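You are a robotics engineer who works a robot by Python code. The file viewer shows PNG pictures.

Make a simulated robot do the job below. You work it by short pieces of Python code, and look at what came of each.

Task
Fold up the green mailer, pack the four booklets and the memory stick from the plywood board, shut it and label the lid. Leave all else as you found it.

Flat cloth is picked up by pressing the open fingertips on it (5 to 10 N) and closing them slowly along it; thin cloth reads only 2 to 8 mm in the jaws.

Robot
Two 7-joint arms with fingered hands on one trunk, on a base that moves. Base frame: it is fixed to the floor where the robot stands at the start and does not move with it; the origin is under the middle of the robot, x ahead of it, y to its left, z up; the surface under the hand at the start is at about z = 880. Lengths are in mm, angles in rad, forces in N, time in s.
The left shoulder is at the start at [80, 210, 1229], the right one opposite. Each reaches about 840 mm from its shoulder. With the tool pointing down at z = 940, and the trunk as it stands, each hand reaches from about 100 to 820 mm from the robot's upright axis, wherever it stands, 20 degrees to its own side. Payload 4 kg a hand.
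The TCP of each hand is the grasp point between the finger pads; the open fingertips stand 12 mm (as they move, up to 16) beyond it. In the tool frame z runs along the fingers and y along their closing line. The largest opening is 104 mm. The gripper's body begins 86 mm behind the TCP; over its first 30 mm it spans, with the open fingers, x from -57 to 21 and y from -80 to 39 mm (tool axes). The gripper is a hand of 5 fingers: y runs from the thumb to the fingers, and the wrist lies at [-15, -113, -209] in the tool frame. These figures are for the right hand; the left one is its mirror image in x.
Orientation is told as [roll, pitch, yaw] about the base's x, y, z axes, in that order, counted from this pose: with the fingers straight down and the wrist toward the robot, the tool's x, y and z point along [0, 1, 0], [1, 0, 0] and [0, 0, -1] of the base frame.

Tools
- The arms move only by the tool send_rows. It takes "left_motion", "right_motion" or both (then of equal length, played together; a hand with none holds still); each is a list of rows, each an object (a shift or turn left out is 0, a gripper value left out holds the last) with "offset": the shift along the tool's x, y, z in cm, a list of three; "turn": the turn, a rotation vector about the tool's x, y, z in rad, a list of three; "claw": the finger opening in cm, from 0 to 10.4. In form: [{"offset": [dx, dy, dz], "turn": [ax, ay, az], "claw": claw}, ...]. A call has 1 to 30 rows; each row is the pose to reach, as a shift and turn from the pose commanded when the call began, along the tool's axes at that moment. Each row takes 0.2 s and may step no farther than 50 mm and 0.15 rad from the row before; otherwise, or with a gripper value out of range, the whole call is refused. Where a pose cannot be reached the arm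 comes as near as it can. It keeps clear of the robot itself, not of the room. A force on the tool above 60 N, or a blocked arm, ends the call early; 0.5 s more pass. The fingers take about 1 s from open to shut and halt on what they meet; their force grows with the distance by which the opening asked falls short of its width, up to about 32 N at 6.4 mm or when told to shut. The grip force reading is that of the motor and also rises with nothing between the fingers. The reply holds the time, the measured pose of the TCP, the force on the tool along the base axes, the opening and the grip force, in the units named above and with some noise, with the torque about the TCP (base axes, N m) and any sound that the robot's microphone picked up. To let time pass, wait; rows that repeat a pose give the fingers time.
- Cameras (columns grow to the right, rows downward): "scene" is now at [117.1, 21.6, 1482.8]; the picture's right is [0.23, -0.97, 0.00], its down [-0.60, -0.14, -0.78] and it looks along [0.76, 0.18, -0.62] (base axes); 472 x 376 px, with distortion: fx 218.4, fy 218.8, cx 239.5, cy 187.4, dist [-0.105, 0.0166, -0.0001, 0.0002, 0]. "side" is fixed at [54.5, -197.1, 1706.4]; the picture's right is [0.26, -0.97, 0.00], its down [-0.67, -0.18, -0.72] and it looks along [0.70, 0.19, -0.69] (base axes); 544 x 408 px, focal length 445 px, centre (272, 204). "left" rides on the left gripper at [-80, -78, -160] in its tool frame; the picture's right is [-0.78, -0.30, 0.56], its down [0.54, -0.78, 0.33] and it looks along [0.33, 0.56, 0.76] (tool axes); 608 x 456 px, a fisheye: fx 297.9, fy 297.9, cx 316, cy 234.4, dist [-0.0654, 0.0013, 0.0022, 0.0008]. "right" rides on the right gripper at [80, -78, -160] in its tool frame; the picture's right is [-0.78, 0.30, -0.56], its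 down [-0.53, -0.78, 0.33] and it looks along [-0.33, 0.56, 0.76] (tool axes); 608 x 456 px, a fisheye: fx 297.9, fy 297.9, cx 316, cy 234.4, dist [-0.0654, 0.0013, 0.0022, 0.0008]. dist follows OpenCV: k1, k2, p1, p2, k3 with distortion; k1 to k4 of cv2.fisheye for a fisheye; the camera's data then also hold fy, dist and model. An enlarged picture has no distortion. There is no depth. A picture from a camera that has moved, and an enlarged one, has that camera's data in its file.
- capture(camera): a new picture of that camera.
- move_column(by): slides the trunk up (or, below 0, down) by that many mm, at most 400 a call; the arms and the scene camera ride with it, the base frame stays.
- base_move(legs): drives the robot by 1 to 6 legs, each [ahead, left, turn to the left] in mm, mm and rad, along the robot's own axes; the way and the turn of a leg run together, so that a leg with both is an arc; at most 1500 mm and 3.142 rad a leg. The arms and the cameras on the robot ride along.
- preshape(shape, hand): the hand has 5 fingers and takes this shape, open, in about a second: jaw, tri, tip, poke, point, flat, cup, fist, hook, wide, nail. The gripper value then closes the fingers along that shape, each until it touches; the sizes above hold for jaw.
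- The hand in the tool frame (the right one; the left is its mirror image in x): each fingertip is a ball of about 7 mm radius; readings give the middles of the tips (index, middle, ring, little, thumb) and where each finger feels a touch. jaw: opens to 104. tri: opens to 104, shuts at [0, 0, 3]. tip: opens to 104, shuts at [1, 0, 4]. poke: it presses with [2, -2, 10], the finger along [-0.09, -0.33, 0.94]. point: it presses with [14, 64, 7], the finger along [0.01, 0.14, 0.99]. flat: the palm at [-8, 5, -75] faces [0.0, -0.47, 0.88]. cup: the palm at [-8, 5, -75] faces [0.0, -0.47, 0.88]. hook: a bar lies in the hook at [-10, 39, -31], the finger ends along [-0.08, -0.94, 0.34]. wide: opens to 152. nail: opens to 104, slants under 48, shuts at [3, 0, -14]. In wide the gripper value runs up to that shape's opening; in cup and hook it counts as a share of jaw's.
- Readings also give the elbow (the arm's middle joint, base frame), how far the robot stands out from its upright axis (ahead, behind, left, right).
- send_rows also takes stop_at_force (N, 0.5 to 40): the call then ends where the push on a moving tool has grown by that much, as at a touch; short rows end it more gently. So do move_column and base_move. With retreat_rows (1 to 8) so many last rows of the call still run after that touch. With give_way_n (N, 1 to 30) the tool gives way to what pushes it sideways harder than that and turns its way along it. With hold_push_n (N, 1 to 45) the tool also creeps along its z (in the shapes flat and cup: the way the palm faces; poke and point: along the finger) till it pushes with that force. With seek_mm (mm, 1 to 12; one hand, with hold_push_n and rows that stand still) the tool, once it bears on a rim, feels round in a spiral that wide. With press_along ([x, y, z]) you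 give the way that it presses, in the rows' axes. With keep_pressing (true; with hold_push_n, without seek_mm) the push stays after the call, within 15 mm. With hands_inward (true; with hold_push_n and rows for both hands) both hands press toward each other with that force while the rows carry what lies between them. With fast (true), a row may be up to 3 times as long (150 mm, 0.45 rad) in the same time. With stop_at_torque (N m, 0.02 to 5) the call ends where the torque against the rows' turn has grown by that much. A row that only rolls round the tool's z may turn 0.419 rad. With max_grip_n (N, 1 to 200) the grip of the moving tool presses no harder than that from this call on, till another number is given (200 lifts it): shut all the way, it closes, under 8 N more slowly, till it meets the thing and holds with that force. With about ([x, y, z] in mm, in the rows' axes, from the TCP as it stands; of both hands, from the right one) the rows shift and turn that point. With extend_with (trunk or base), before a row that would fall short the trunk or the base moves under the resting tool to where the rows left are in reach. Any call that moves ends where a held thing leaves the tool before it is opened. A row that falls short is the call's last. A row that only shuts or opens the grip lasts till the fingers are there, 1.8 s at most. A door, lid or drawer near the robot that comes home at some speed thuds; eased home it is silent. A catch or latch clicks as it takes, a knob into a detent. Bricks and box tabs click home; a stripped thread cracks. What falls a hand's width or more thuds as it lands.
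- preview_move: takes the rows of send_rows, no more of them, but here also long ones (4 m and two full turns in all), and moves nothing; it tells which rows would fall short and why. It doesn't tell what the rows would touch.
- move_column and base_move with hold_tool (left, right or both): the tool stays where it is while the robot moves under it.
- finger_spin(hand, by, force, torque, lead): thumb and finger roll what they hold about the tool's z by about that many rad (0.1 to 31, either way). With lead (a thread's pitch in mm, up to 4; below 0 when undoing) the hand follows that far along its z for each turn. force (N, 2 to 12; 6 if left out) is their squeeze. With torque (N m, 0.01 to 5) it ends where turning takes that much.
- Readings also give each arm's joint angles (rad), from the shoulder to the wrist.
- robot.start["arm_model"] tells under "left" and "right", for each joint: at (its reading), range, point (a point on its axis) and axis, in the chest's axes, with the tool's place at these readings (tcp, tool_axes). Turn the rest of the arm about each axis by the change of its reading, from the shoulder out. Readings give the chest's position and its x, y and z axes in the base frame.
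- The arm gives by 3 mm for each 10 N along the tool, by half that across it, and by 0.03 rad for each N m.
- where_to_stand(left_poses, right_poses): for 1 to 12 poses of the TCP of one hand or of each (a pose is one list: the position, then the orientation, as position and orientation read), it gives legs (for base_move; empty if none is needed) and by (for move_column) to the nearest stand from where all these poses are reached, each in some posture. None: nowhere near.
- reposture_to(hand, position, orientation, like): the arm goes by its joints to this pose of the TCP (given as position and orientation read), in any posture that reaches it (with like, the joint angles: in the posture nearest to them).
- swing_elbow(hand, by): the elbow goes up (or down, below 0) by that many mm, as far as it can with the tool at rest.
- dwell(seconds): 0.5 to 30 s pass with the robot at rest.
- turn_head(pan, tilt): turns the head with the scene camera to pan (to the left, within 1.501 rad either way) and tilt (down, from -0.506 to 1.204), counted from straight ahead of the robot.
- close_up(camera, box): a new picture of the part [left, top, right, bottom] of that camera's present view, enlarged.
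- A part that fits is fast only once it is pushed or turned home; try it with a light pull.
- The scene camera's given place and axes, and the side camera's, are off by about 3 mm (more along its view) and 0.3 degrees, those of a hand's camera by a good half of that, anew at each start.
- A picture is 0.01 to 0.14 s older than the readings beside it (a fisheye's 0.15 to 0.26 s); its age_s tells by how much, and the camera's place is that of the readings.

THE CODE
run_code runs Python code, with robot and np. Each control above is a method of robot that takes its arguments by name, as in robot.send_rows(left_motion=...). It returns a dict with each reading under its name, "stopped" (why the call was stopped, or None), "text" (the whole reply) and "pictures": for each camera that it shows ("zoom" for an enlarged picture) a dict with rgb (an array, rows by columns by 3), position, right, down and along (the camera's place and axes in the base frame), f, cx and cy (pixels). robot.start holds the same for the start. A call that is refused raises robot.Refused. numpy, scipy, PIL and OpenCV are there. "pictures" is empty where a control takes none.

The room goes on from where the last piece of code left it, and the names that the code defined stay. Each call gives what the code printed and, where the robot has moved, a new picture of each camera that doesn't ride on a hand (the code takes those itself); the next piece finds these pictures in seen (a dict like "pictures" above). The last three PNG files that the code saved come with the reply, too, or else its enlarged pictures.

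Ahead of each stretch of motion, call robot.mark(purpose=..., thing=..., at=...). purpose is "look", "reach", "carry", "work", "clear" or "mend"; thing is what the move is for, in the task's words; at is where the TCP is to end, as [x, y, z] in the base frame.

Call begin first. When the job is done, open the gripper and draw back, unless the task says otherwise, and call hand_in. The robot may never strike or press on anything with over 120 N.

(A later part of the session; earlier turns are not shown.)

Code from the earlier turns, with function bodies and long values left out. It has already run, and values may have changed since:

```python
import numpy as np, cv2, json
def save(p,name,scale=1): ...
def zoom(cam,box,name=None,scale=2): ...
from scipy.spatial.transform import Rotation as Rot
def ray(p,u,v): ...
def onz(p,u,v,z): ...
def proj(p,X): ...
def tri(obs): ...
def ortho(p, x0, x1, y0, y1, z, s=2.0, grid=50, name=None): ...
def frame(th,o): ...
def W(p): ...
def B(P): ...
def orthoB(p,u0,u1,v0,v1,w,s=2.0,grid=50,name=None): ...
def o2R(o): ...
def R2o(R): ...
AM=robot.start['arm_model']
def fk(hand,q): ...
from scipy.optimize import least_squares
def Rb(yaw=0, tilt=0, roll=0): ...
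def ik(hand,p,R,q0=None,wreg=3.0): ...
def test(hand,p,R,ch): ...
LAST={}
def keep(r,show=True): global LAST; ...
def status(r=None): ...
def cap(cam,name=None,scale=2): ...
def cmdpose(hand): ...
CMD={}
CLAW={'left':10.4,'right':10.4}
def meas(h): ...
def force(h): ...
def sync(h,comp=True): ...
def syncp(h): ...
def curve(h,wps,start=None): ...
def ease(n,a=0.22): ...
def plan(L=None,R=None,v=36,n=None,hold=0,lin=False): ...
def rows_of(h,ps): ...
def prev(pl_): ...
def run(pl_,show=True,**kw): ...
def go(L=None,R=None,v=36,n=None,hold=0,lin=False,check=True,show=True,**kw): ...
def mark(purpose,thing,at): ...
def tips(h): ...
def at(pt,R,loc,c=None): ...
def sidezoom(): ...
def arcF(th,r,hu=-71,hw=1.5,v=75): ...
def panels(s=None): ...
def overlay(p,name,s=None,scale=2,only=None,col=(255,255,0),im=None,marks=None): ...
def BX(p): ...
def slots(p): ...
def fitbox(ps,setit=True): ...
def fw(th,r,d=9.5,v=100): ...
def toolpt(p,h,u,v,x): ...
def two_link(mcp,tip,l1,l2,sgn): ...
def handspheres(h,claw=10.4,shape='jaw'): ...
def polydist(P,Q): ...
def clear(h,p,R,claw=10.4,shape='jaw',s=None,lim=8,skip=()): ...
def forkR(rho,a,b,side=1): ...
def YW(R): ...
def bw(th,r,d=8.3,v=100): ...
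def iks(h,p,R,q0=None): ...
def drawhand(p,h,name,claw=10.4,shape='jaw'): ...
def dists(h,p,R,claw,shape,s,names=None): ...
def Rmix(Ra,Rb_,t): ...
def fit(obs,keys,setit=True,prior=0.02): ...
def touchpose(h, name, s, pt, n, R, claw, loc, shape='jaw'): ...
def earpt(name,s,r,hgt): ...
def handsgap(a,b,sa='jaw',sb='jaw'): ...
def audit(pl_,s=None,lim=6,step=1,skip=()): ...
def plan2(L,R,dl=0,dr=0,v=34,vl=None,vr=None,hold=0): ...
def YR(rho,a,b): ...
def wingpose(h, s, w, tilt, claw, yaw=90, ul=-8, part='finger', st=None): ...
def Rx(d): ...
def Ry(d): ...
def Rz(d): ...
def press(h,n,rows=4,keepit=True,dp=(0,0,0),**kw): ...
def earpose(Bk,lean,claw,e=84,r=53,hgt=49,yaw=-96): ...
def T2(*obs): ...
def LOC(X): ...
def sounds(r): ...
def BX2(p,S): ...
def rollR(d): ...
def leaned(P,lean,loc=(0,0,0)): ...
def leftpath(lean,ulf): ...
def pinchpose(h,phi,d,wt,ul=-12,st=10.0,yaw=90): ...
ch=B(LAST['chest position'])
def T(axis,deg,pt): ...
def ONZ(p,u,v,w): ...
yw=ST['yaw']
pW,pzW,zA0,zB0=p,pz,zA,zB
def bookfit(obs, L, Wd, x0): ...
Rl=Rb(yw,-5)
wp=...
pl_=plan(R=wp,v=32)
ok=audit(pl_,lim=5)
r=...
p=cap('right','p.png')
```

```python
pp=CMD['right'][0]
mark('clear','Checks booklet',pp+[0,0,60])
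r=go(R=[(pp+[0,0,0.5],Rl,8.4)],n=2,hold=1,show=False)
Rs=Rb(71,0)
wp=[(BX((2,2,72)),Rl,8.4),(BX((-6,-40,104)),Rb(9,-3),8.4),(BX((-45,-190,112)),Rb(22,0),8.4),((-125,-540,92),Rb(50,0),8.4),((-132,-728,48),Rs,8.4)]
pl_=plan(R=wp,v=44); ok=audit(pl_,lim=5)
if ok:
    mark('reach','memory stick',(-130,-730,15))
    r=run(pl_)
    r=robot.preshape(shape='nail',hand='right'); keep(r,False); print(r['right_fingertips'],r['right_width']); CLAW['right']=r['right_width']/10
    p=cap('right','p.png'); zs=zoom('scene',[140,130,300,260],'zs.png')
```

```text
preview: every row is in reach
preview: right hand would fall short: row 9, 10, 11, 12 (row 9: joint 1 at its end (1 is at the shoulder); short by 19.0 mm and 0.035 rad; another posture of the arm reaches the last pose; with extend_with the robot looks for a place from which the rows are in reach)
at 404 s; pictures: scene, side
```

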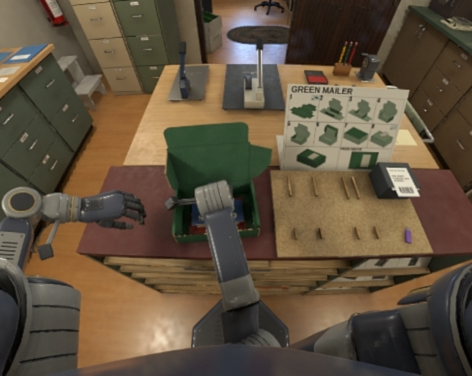

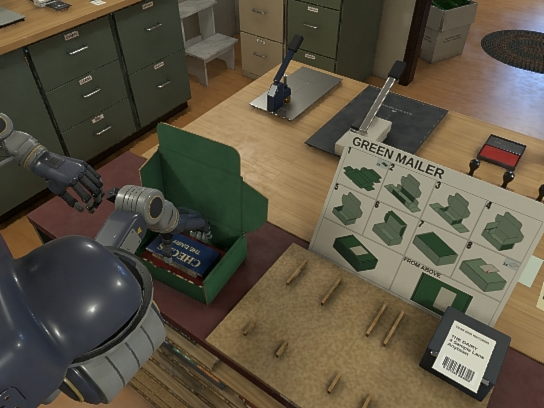

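```python
print(ch)
print([j['range'] for j in robot.start['arm_model']['right']['joints']] if 'joints' in robot.start['arm_model']['right'] else robot.start['arm_model']['right'].keys())
for name,wp in dict(
 a=[(BX((2,2,72)),Rl,8.4),(BX((-6,-40,104)),Rb(6,-3),8.4),((-60,-330,112),Rb(6,0),8.4),((-90,-560,100),Rb(30,0),8.4),((-132,-728,48),Rs,8.4)],
 b=[(BX((2,2,72)),Rl,8.4),(BX((-6,-40,104)),Rb(15,-3),8.4),((-50,-330,112),Rb(50,0),8.4),((-90,-560,100),Rb(70,0),8.4),((-132,-728,48),Rs,8.4)],
 c=[(BX((2,2,72)),Rl,8.4),(BX((-6,-40,104)),Rb(0,-3),8.4),((-30,-330,112),Rb(-10,0),8.4),((-70,-560,110),Rb(10,0),8.4),((-132,-728,48),Rs,8.4)],
 d=[(BX((2,2,72)),Rl,8.4),(BX((-6,-40,104)),Rb(6,-3),8.4),((10,-330,112),Rb(10,0),8.4),((-20,-520,120),Rb(40,0),8.4),((-100,-660,100),Rb(62,0),8.4),((-132,-728,48),Rs,8.4)]).items():
    print(name); prev(plan(R=wp,v=44))
```

```text
[-473.6 -198.6  420.4]
dict_keys(['at', 'range', 'point', 'axis', 'slides', 'tcp', 'tool_axes'])
a
preview: every row is in reach
b
preview: right hand would fall short: row 8, 9, 10, 11, 12, 13, 14, 15, 16, 17, 18, 19, 20, 21 (row 8: joint 1 at its end (1 is at the shoulder); short by 31.0 mm and 0.105 rad; another posture of the arm reaches the last pose; with extend_with the robot looks for a place from which the rows are in reach)
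c
preview: right hand would fall short: row 10, 11, 12, 13, 14, 15, 16, 17, 18, 19, 20, 21, 22, 23, 24 (row 10: joint 1 at its end (1 is at the shoulder); short by 8.0 mm and 0.0 rad; another posture of the arm reaches the last pose; with extend_with the robot looks for a place from which the rows are in reach)
d
preview: right hand would fall short: row 8, 9, 10, 11, 12, 13, 14, 15, 16, 17, 18, 19, 20 (row 8: joint 1 at its end (1 is at the shoulder); short by 33.0 mm and 0.017 rad; another posture of the arm reaches the last pose; with extend_with the robot looks for a place from which the rows are in reach)
at 404 s; pictures: scene, side
```

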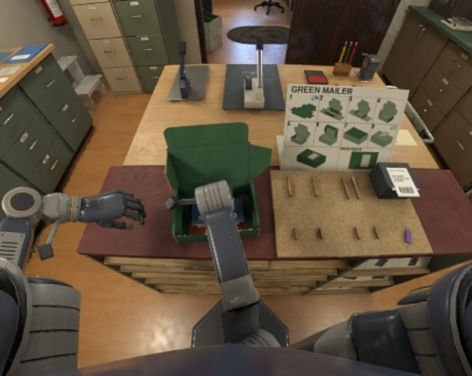

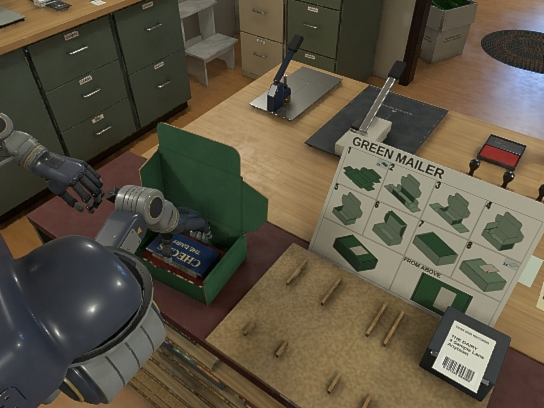

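```python
print(np.array(AM['right']['range']))
ch=B(LAST['chest position']); print(ch)
q0=np.array(LAST['right_joint angles'])
pa=BX((-10,-30,125)); qa,e1,e2=ik('right',pa-ch,Rl,q0); print(np.round(qa,2),e1,e2)
pb=np.array([-132,-728,75.])
qb,e1,e2=ik('right',pb-ch,Rs,np.array([0.7,0.7,0.2,1.3,0.7,-1.7,-1.7])); print(np.round(qb,2),e1,e2)
for t in np.linspace(0,1,11):
    q=qa+(qb-qa)*t; P_,R_,J,_=fk('right',q); print(round(t,1),np.round(P_+ch),np.round(np.degrees(R2o(R_))),'elb',np.round(J[3]+ch),clear('right',P_+ch,R_,8.4,lim=15))
```

```text
[[-1.9  1.9]
 [-1.2  2.2]
 [-2.6  2.6]
 [ 0.   2.6]
 [-2.9  2.9]
 [-2.   2. ]
 [-3.   3. ]]
[-473.  -196.8  422.3]
[ 1.6 -0.8 -1.9  1.8 -0.8 -1.4  0. ] 0.015088522689843209 8.076578863827738e-05
[ 1.3  0.9 -0.6  1.   1.1 -2.  -1.9] 0.09322441664963457 0.000509100314002829
0.0 [ -56. -151.  125.] [-0.  5.  6.] elb [-419. -193.  214.] 
0.1 [ -97. -185.   32.] [-4. 18. 18.] elb [-423. -230.  182.] t1:F=-1 iT:base=4 i3:base=4 mT:base=4 m3:base=4 t0:F=6 iT:table=7 i3:table=7 mT:table=7
0.2 [-139. -239.  -40.] [-2. 30. 28.] elb [-424. -272.  156.] iT:table=-75 mT:table=-75 i3:table=-75 m3:table=-75 rT:table=-71 r3:table=-71 m2:table=-62 i2:table=-61 r2:table=-58
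0.3 [-177. -305.  -91.] [ 5. 39. 39.] elb [-423. -317.  137.] mT:table=-132 m3:table=-132 rT:table=-131 iT:table=-131 r3:table=-130 i3:table=-130 m2:table=-122 r2:table=-119 i2:table=-119
0.4 [-208. -377. -119.] [16. 43. 51.] elb [-420. -364.  126.] rT:table=-165 r3:table=-165 mT:table=-164 m3:table=-164 m2:table=-155 r2:table=-155 lT:table=-154 l3:table=-154 i2:table=-150
0.5 [-227. -448. -128.] [25. 42. 60.] elb [-414. -413.  122.] lT:table=-168 l3:table=-168 r2:table=-167 r3:table=-166 l2:table=-158 m2:table=-158 m1:table=-151 r1:table=-151 l1:table=-143
0.6 [-232. -516. -120.] [29. 37. 64.] elb [-405. -461.  127.] lT:table=-159 l3:table=-159 r2:table=-156 r3:table=-156 l2:table=-149 m2:table=-146 r1:table=-140 m1:table=-138 l1:table=-134
0.7 [-224. -579.  -96.] [29. 29. 65.] elb [-395. -507.  139.] rT:table=-138 r3:table=-138 lT:table=-130 l3:table=-130 r2:table=-126 m2:table=-123 m3:table=-122 l2:table=-118 r1:table=-108
0.8 [-202. -637.  -56.] [24. 19. 65.] elb [-382. -551.  158.] rT:table=-90 r3:table=-90 mT:table=-87 m3:table=-87 iT:table=-80 i3:table=-80 lT:table=-79 l3:table=-79 r2:table=-76
0.9 [-170. -687.   -0.] [14.  9. 66.] elb [-369. -591.  185.] rT:table=-21 mT:table=-21 r3:table=-21 m3:table=-21 iT:table=-17 i3:table=-16 lT:table=-7 l3:table=-6 m2:table=-5
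1.0 [-132. -728.   75.] [-0.  0. 71.] elb [-354. -625.  218.]
at 404 s; pictures: none, as the robot has not moved
```

```python
wp=[(BX((2,2,72)),Rl,8.4),(BX((-6,-40,104)),Rb(6,-3),8.4),((-60,-330,112),Rb(6,0),8.4),((-90,-560,100),Rb(30,0),8.4),((-132,-728,48),Rs,8.4)]
pl_=plan(R=wp,v=44); ok=audit(pl_,lim=5); print(len(pl_['right']))
if ok:
    mark('reach','memory stick',(-130,-730,15))
    r=run(pl_)
    r=robot.preshape(shape='nail',hand='right'); keep(r,False); print(r['right_fingertips'],r['right_width']); CLAW['right']=r['right_width']/10
    p=cap('right','p.png'); zs=zoom('scene',[140,130,300,260],'zs.png')
```

```text
preview: every row is in reach
20
t=406.3 stopped=None
 L p=[-137.4   84.5  125.2] rpy=[  0.  -17.9 -70.2] F=[-0.4  0.7 -0.9] w=21.1 g=0.1 q=[-1.3, -0.9, 1.58, 1.78, 1.84, -1.46, -1.32] elb=[-478.  233.  237.]
 R p=[ -67.7 -394.7  113. ] rpy=[-0.   0.1  8.9] F=[-0.6  0.3 -0.2] w=84.8 g=0.1 q=[1.86, -0.41, -1.56, 2.2, -0.07, -1.62, -0.6] elb=[-377. -289.  146.]
  * right hand out of reach, approached as far as the arm can: row 10 (row 10: joint 1 at its end (1 is at the shoulder); short by 35.0 mm and 0.052 rad)
  * right joints allow a turn about the tool's z of: [1.745, 0.0]
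[[1.5, 57.5, 2.1], [-8.5, -2.9, -42.1], [-25.4, -6.7, -53.3], [-37.1, -8.8, -57.5], [0.3, -58.7, 2.0]] 91.6
at 409 s; pictures: scene, side, p.png, zs.png
```

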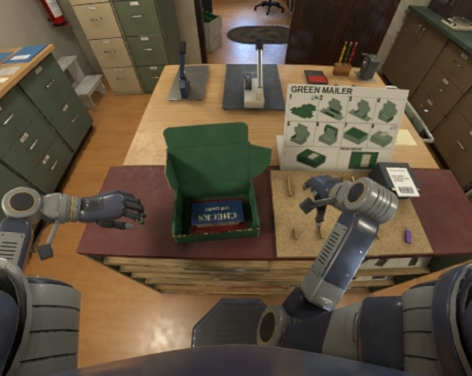

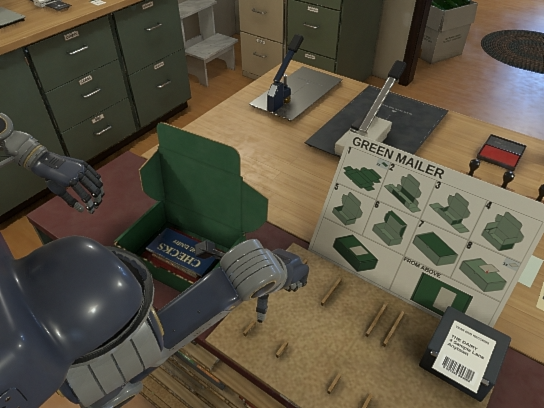

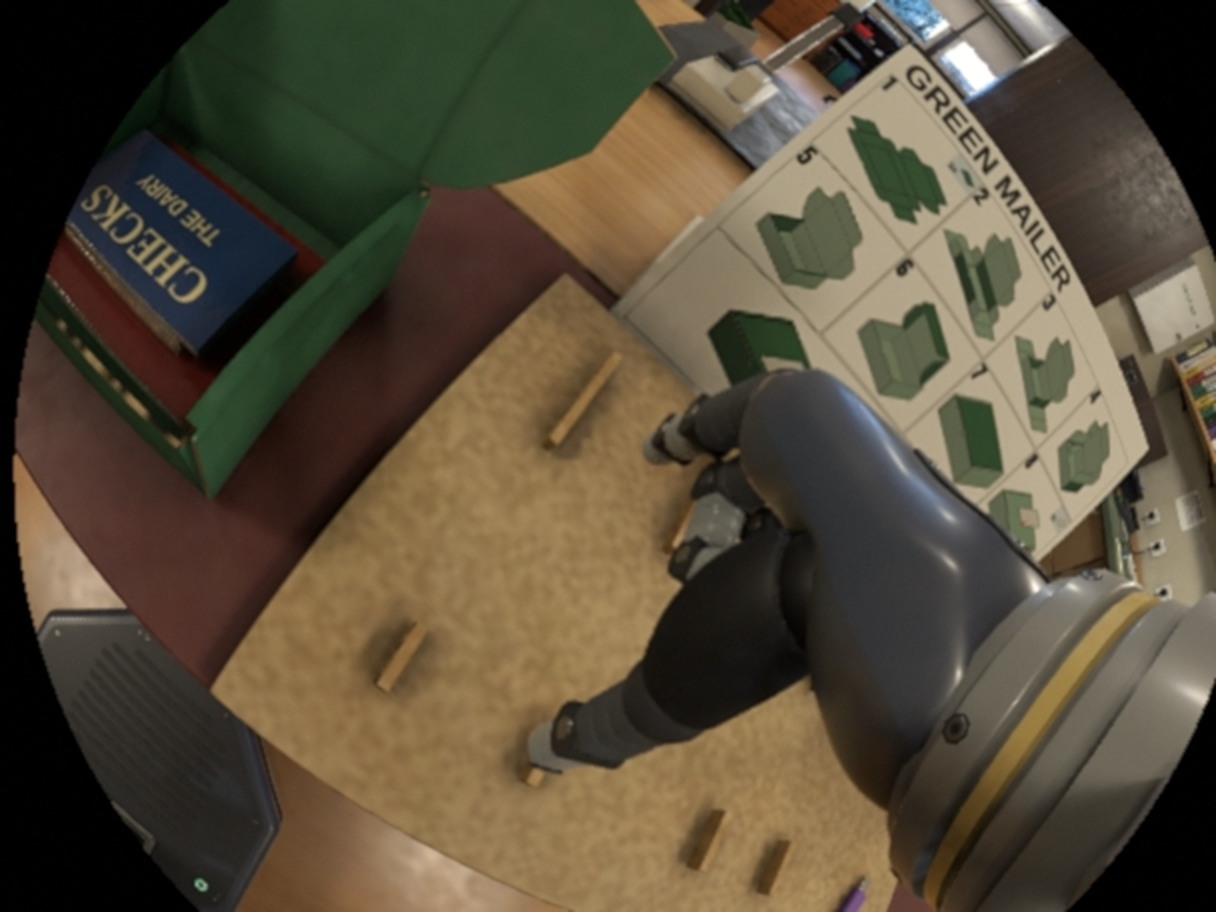

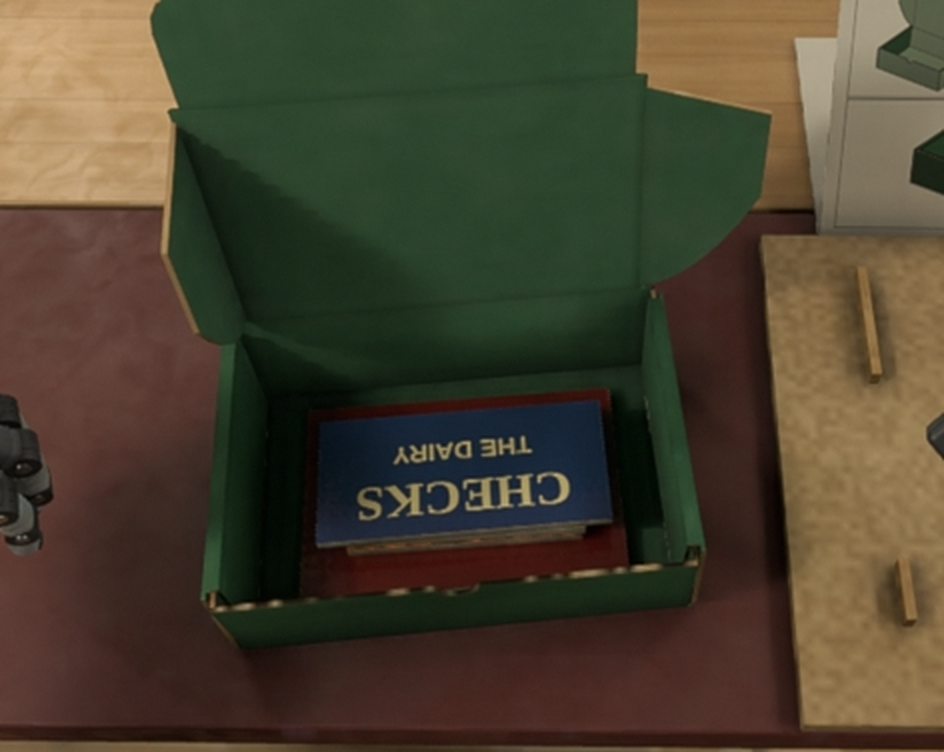

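```python
syncp('right'); print(CMD['right'][0])
ch=B(LAST['chest position'])
qa=np.array(LAST['right_joint angles'])
for pb,Rq in (((-100,-520,120),Rb(10,0)),((-110,-600,120),Rb(15,0)),((-80,-470,130),Rb(5,0)),((-132,-728,90),Rs)):
    pb=np.array(pb,float)
    qb,e1,e2=ik('right',pb-ch,Rq,np.array([0.45,0.3,0.4,1.9,0.5,-1.6,-0.9])); print(pb,np.round(qb,2),round(e1,1),round(e2,3))
    print('   ',[np.round(fk('right',qa+(qb-qa)*t)[0]+ch).tolist() for t in np.linspace(0,1,7)[1:]])
for name,wp in dict(a=[((-120,-470,105),Rb(10,0),8.4),((-135,-600,90),Rb(35,0),6),((-132,-728,48),Rs,3.2)],
  b=[((-130,-430,100),Rb(10,0),8.4),((-150,-560,85),Rb(20,0),6),((-132,-728,48),Rs,3.2)],
  c=[((-100,-480,100),Rb(30,0),8.4),((-120,-600,85),Rb(55,0),6),((-132,-728,48),Rs,3.2)]).items():
    print(name); prev(plan(R=wp,v=44))
```

```text
[ -67.6 -394.8  111.7]
[-100. -520.  120.] [ 0.4  0.1  0.3  2.1  0.4 -1.8 -0.7] 0.0 0.0
    [[-109.0, -413.0, 75.0], [-136.0, -440.0, 56.0], [-147.0, -472.0, 55.0], [-141.0, -499.0, 68.0], [-124.0, -517.0, 91.0], [-100.0, -520.0, 120.0]]
[-110. -600.  120.] [ 0.6  0.3  0.4  1.9  0.5 -1.9 -1. ] 0.0 0.0
    [[-117.0, -431.0, 61.0], [-152.0, -477.0, 38.0], [-166.0, -526.0, 39.0], [-161.0, -567.0, 56.0], [-140.0, -593.0, 86.0], [-110.0, -600.0, 120.0]]
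[ -80. -470.  130.] [ 0.2  0.1  0.2  2.2  0.3 -1.7 -0.4] 0.0 0.0
    [[-106.0, -405.0, 79.0], [-129.0, -425.0, 64.0], [-136.0, -449.0, 64.0], [-126.0, -469.0, 78.0], [-105.0, -477.0, 101.0], [-80.0, -470.0, 130.0]]
[-132. -728.   90.] [ 1.4  0.9 -0.7  1.   1.2 -2.  -1.9] 0.1 0.001
    [[-107.0, -424.0, 30.0], [-148.0, -478.0, -23.0], [-177.0, -546.0, -41.0], [-185.0, -617.0, -27.0], [-169.0, -680.0, 18.0], [-132.0, -728.0, 90.0]]
a
preview: every row is in reach
b
preview: every row is in reach
c
preview: right hand would fall short: row 1, 2, 3 (row 1: joint 1 at its end (1 is at the shoulder); short by 9.0 mm and 0.035 rad; another posture of the arm reaches the last pose; with extend_with the robot looks for a place from which the rows are in reach)
at 414 s; pictures: scene, side
```

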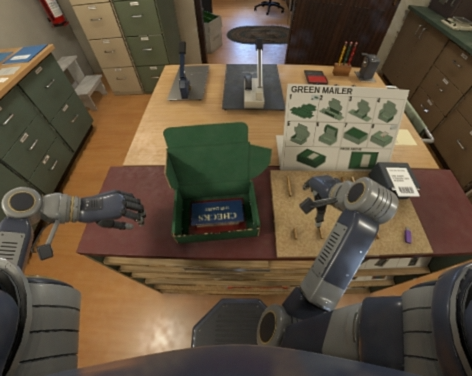

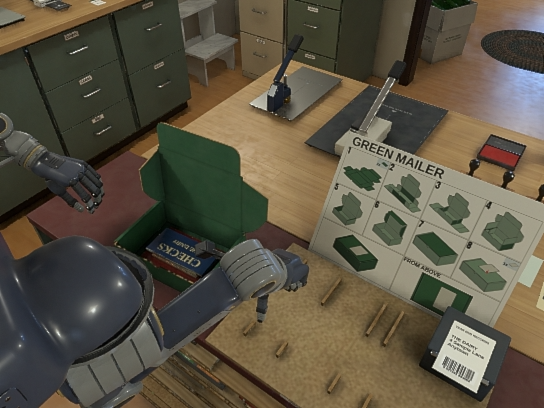

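```python
wp=[((-130,-440,100),Rb(10,0),7.0),((-148,-570,85),Rb(24,0),4.5),((-132,-728,42),Rs,3.2)]
pl_=plan(R=wp,v=40); ok=prev(pl_)
if ok:
    r=run(pl_); print(r['right_fingertips'])
    p=cap('right','p.png'); pz=zoom('right',[200,200,400,400],'pz.png')
```

```text
preview: every row is in reach
t=420.3 stopped=None
 L p=[-136.6   82.3  125.7] rpy=[  0.1 -17.9 -70.2] F=[-0.   0.3  0.4] w=21.1 g=0.0 q=[-1.3, -0.9, 1.58, 1.78, 1.84, -1.46, -1.32] elb=[-478.  233.  237.]
 R p=[-133.3 -726.6   40.7] rpy=[-0.1 -0.2 70.8] F=[-0.1 -0.  -0.1] w=32.0 g=0.1 q=[1.37, 0.85, -0.67, 0.92, 1.08, -1.93, -1.96] elb=[-363. -622.  214.]
  * right joints allow a turn about the tool's z of: [3.665, -1.396]
[[2.6, 22.8, -13.5], [-8.2, -4.0, -47.2], [-25.6, -7.0, -55.8], [-37.0, -9.4, -61.6], [2.2, -23.7, -16.2]]
at 420 s; pictures: scene, side, p.png, pz.png
```

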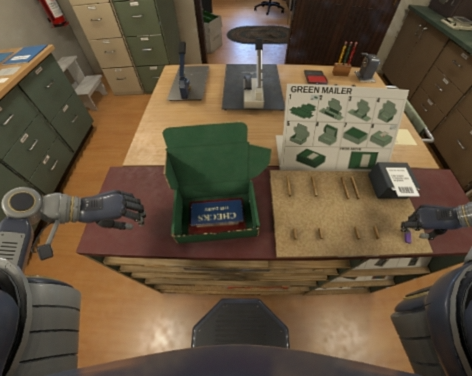

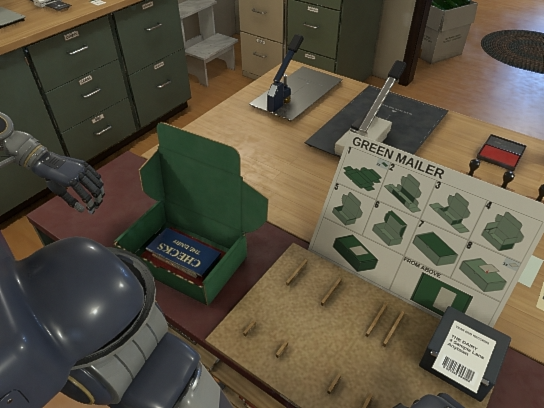

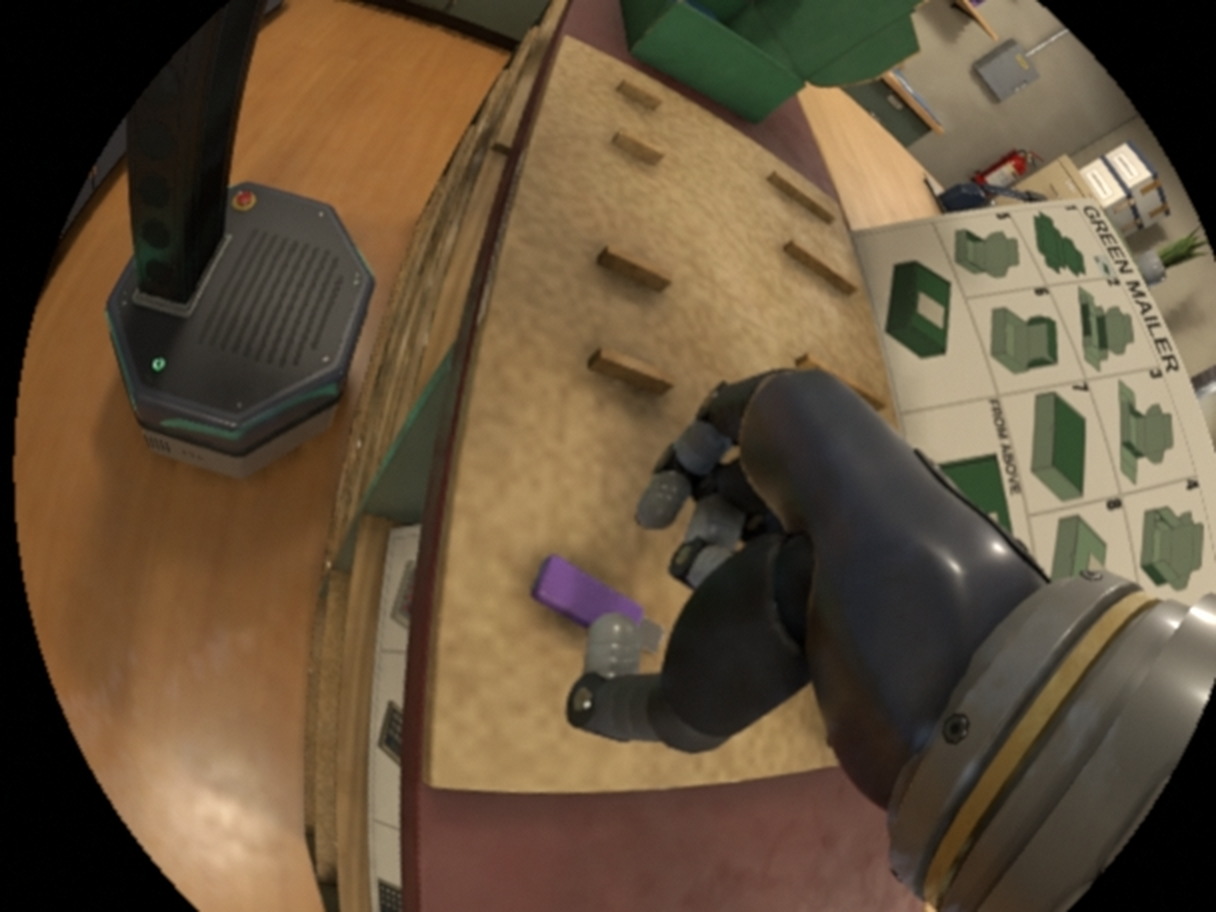

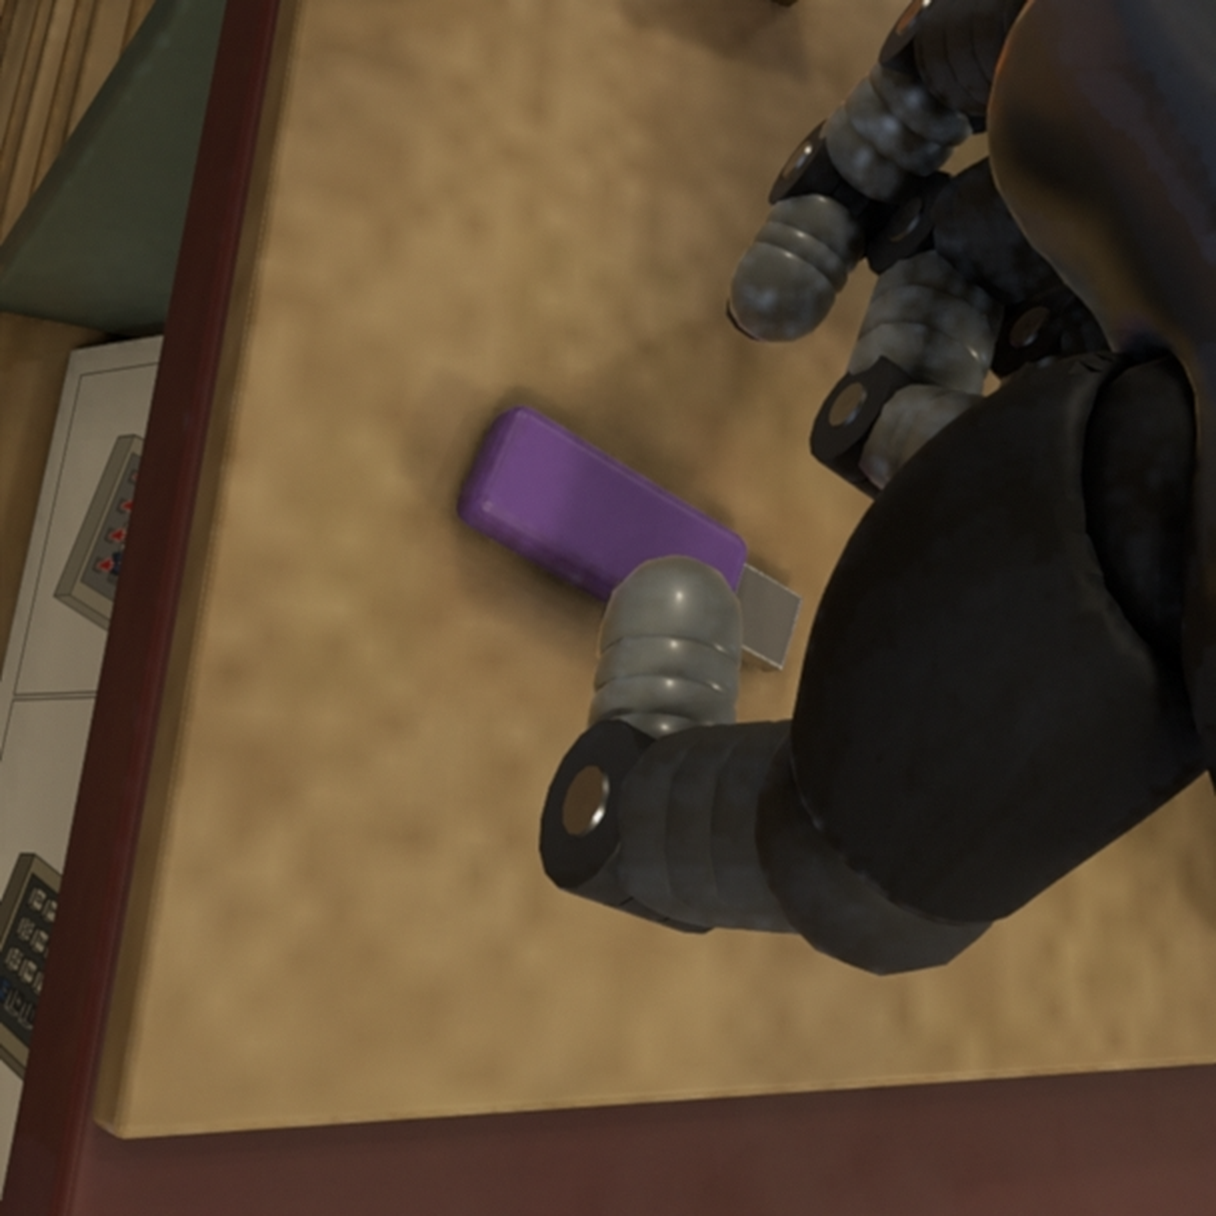

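```python
for w_ in (19,):
    A=[ONZ(pz,*q,w_) for q in ((520,408),(484,508),(746,542))]; print(A)
    print([ONZ(pz,*q,17.5) for q in ((801,599),(783,668))])
print(T2((pz,503,458),(pzW,917,697)), T2((pz,503,458),(zA0,710,536)))
e=A[2]-A[0]; print(np.degrees(np.arctan2(e[1],e[0])),np.linalg.norm(e),(A[1]+A[2])/2)
print(ONZ(pz,128,1137,11.5))
```

```text
[array([-146.8, -718.9,   19. ]), array([-150.9, -733.4,   19. ]), array([-108.3, -732.4,   19. ])]
[array([ -97. , -739.2,   17.5]), array([-100.3, -749.4,   17.5])]
(array([-148.4, -725.4,   16.1]), [0.9, 0.9]) (array([-153.1, -728.4,   26.9]), [0.6, 0.6])
-19.226111498472505 40.7520843237111 [-129.6 -732.9   19. ]
[-182.2 -803.7   11.5]
at 420 s; pictures: none, as the robot has not moved
```

```python
r=go(R=[((-126.5,-734,24),Rs,3.2),((-125.5,-735,10),Rs,3.2)],n=4)
r=press('right',3,rows=4,keepit=False)
print(r['right_fingertips'])
p=cap('right','p.png')
```

```text
preview: every row is in reach
t=421.6 stopped=None
 L p=[-136.5   82.2  125.7] rpy=[  0.1 -17.9 -70.2] F=[-0.1  0.8 -0.6] w=21.1 g=0.1 q=[-1.3, -0.9, 1.58, 1.78, 1.84, -1.46, -1.32] elb=[-478.  233.  237.]
 R p=[-127.  -734.7    7.4] rpy=[-0.1 -0.2 70.8] F=[0.4 0.  0.1] w=32.0 g=0.1 q=[1.33, 0.86, -0.67, 0.77, 1.06, -1.84, -2.05] elb=[-349. -622.  214.]
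  * right joints allow a turn about the tool's z of: [5.236, -1.222]
t=422.5 stopped=None
 L p=[-136.7   82.6  125.7] rpy=[  0.1 -17.9 -70.2] F=[-0.8  0.5 -0.2] w=21.1 g=0.0 q=[-1.3, -0.9, 1.58, 1.78, 1.84, -1.46, -1.32] elb=[-478.  233.  237.]
 R p=[-126.4 -734.9    4.4] rpy=[-0.1 -0.3 70.8] F=[0.6 1.1 4.2] w=32.0 g=0.0 q=[1.33, 0.86, -0.67, 0.76, 1.06, -1.83, -2.05] elb=[-349. -622.  214.]
  * left_mean force: [0.29, -0.19, -0.25]
  * right_mean force: [0.13, 0.01, 0.55]
  * right_touch: [[6.1, 19.2, -5.9], None, None, None, [1.2, -23.8, -6.2]]
  * right joints allow a turn about the tool's z of: [5.236, -1.047]
[[2.6, 22.8, -13.5], [-8.2, -4.0, -47.2], [-25.6, -7.0, -55.8], [-37.0, -9.4, -61.6], [2.2, -23.7, -16.2]]
at 423 s; pictures: scene, side, p.png
```

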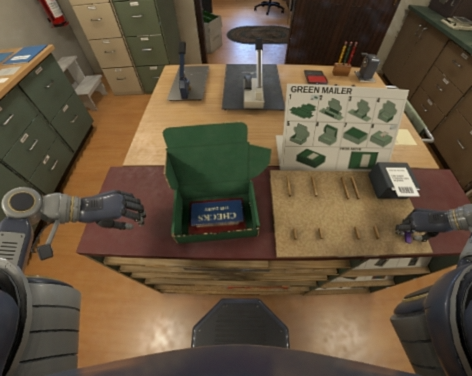

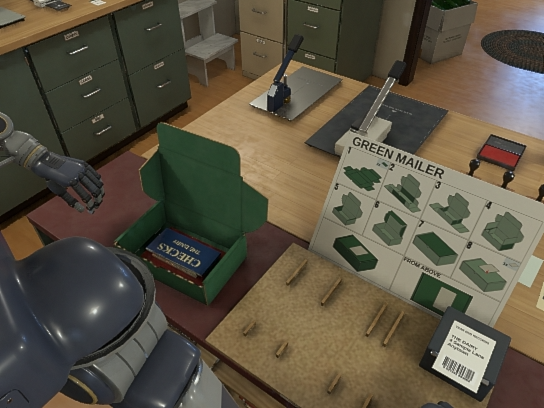

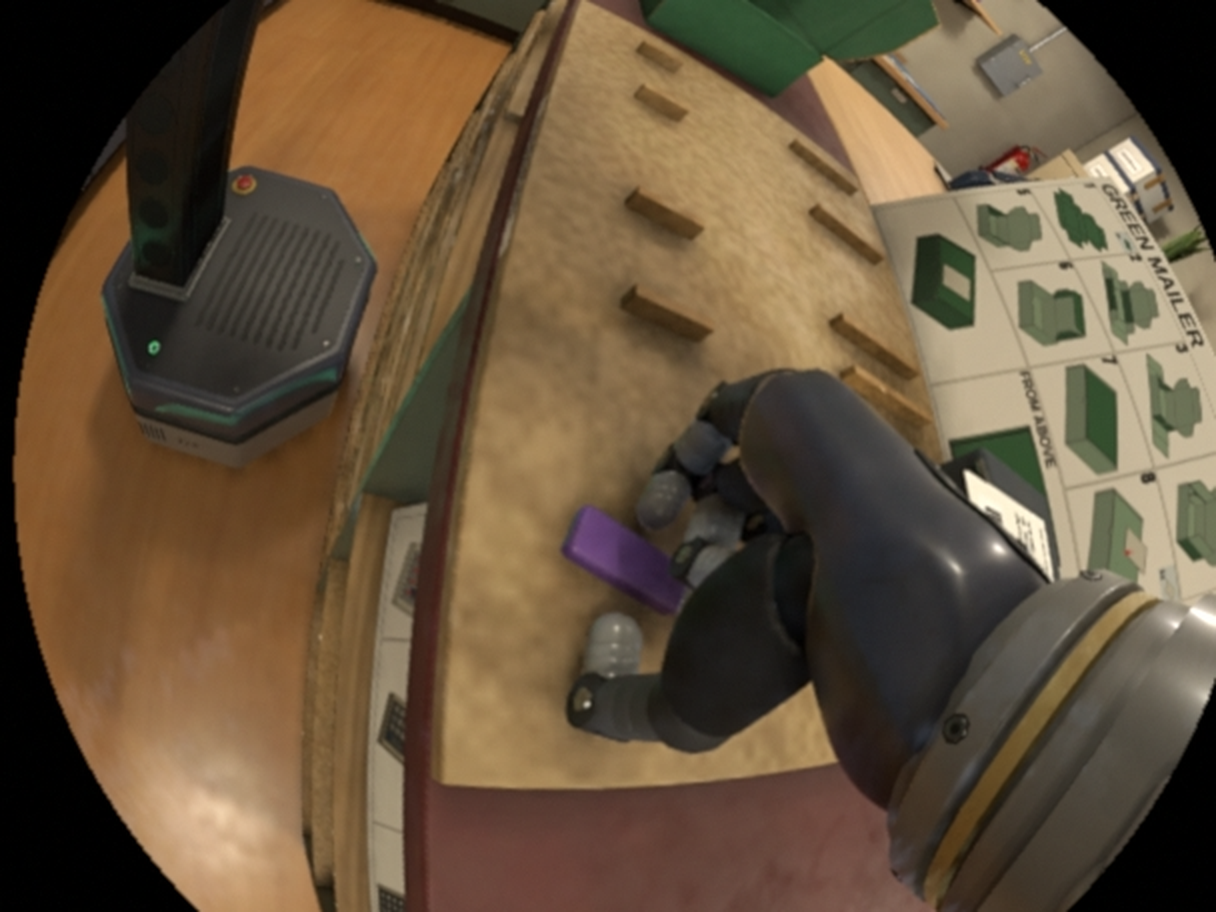

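```python
CLAW['right']=0.0
r=press('right',3,rows=4,keepit=False,max_grip_n=5)
print(r['right_fingertips'])
p=cap('right','p.png')
```

```text
t=423.8 stopped=None
 L p=[-136.6   82.5  125.6] rpy=[  0.1 -17.9 -70.2] F=[-0.4 -0.3  0.5] w=21.1 g=0.2 q=[-1.3, -0.9, 1.58, 1.78, 1.84, -1.46, -1.32] elb=[-478.  233.  237.]
 R p=[-126.9 -735.2    4.1] rpy=[-0.1 -0.2 70.8] F=[-1.7 -1.2  2.1] w=14.1 g=5.3 q=[1.33, 0.86, -0.67, 0.76, 1.06, -1.83, -2.05] elb=[-349. -622.  214.]
  * left_mean force: [-0.33, 0.11, 0.05]
  * right_mean force: [0.38, 0.18, 3.3]
  * right_touch: [[2.7, 9.2, -9.7], None, None, None, [1.8, -11.3, -12.5]]
  * right joints allow a turn about the tool's z of: [5.236, -1.047]
[[3.3, 13.9, -14.1], [-8.9, -3.9, -50.1], [-25.7, -7.3, -56.8], [-36.1, -8.7, -62.6], [2.3, -16.1, -15.3]]
at 424 s; pictures: scene, side, p.png
```

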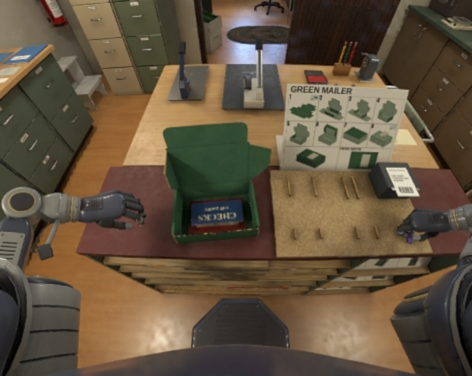

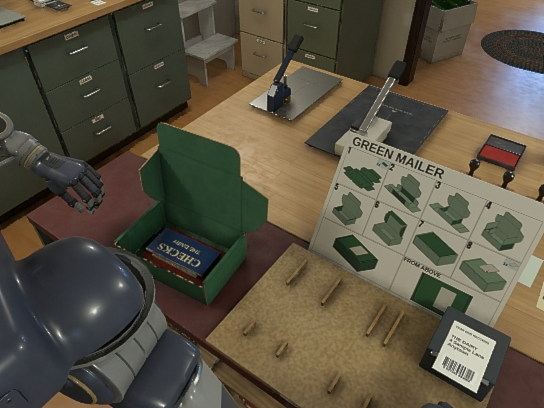

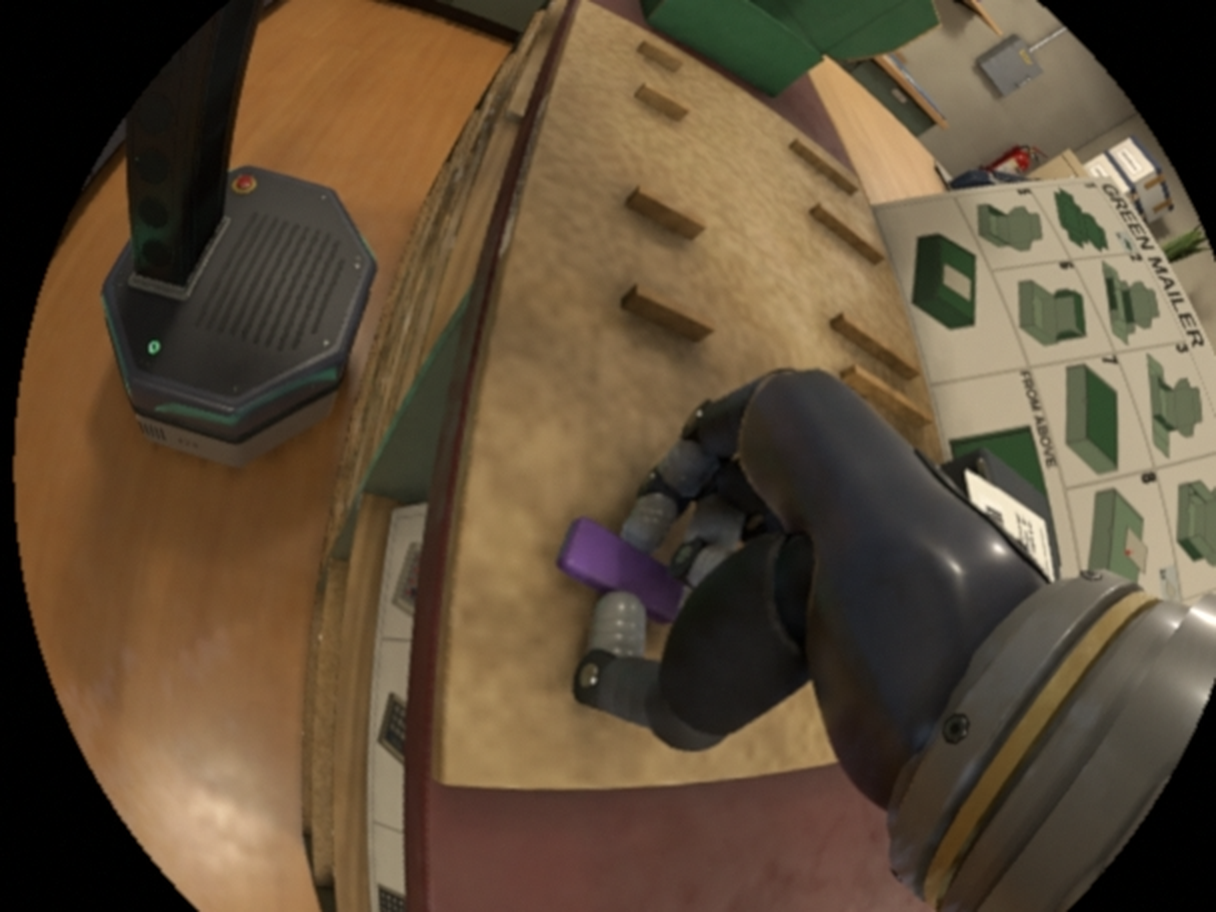

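```python
mark('carry','memory stick',BX((0,0,33)))
pp,Rm=CMD['right']
r=go(R=[(pp+[0,0,32],Rs,0.0)],n=4,lin=True)
print(r['right_fingertips'])
p=cap('right','p.png')
```

```text
preview: every row is in reach
t=425.0 stopped=None
 L p=[-136.5   82.4  125.7] rpy=[  0.1 -17.9 -70.2] F=[-0.4  0.4 -0.2] w=21.1 g=0.1 q=[-1.3, -0.9, 1.58, 1.78, 1.84, -1.46, -1.32] elb=[-478.  233.  237.]
 R p=[-127.6 -737.1   34.9] rpy=[-0.1 -0.1 70.8] F=[-0.1  0.1 -0.3] w=12.5 g=5.4 q=[1.34, 0.88, -0.65, 0.84, 1.07, -1.9, -1.99] elb=[-353. -624.  218.]
  * right_touch: [[2.3, 8.1, -12.0], None, None, None, [1.8, -10.0, -13.7]]
  * right joints allow a turn about the tool's z of: [5.411, -1.222]
[[3.4, 12.8, -13.6], [-9.1, -3.6, -56.6], [-24.8, -6.6, -64.9], [-37.1, -6.0, -68.7], [2.3, -16.1, -15.3]]
at 425 s; pictures: scene, side, p.png
```

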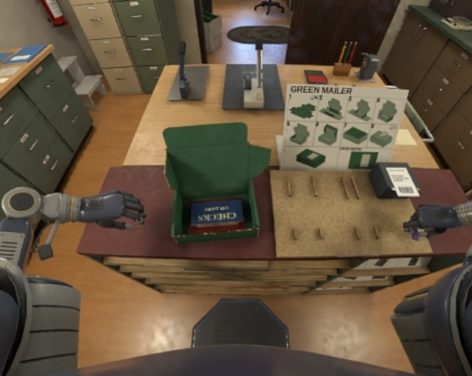

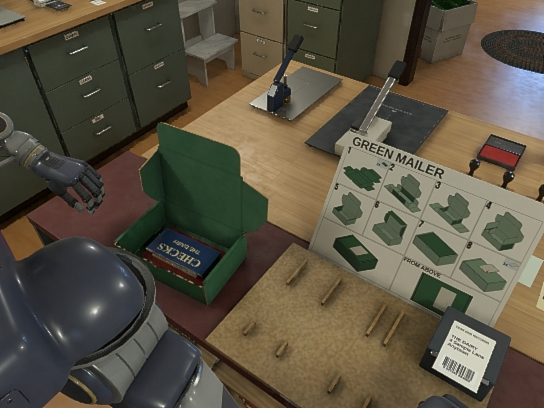

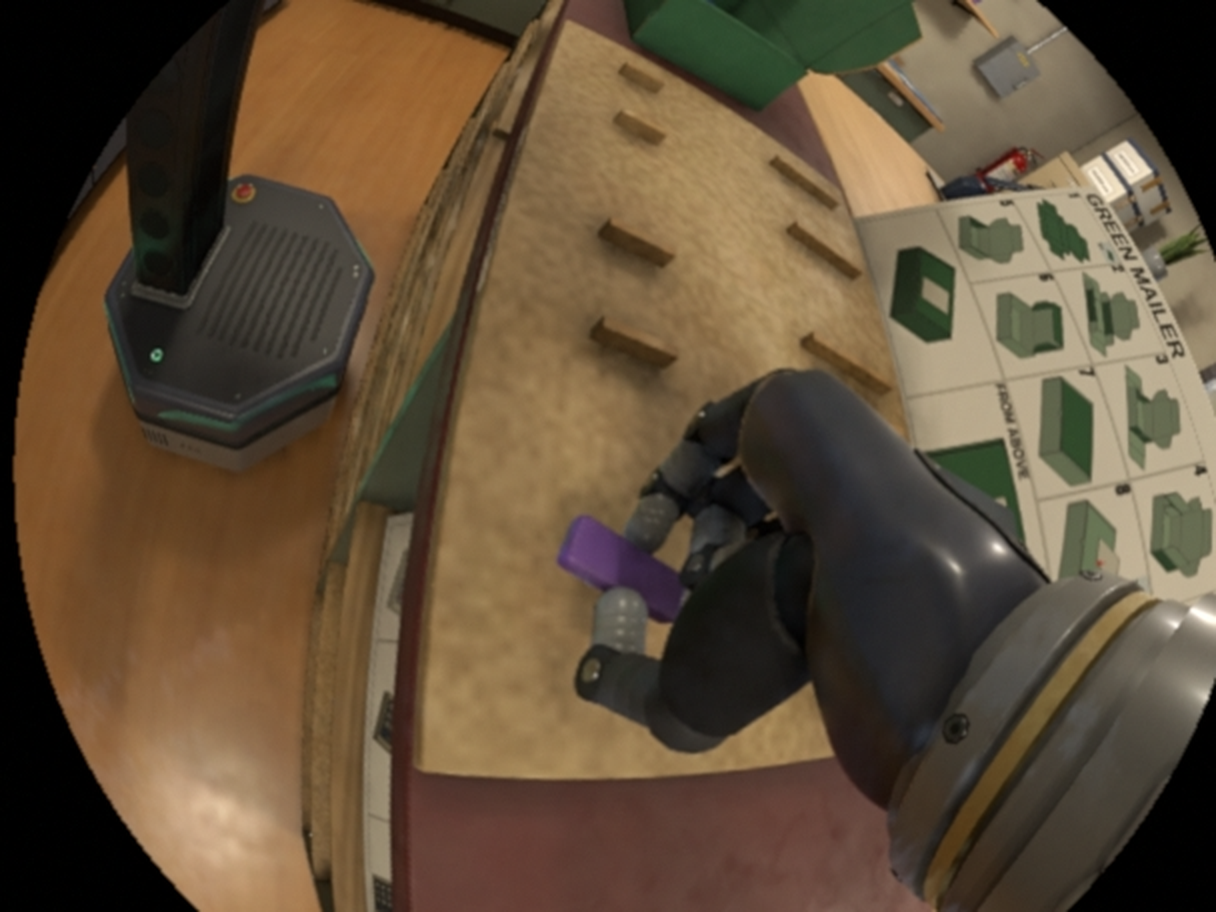

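```python
Rt=Rb(yw+90,0)
wp=[((-112,-690,72),Rs,0.0),((-40,-500,100),Rb(75,0),0.0),(BX((-5,-170,106)),Rb(88,0),0.0),(BX((2,-25,92)),Rt,0.0),(BX((3,0,45)),Rt,0.0)]
pl_=plan(R=wp,v=40); ok=audit(pl_,lim=8); assert ok
r=run(pl_)
p=cap('right','p.png')
```

```text
preview: every row is in reach
t=430.4 stopped=None
 L p=[-136.4   83.5  124.1] rpy=[ -0.1 -17.9 -70.2] F=[ 0.5 -0.2  0.7] w=21.1 g=0.2 q=[-1.3, -0.9, 1.58, 1.79, 1.84, -1.46, -1.32] elb=[-478.  231.  237.]
 R p=[ -46.7 -121.1   47.2] rpy=[ 0.1 -0.3 96.4] F=[ 0.2  0.6 -0.4] w=12.5 g=4.7 q=[0.22, 0.77, -1.13, 1.35, 1.16, -1.25, -0.85] elb=[-199. -473.  201.]
  * right_touch: [[1.3, 7.9, -11.9], None, None, None, [2.3, -10.1, -13.8]]
  * right joints allow a turn about the tool's z of: [4.014, -2.269]
at 430 s; pictures: scene, side, p.png
```

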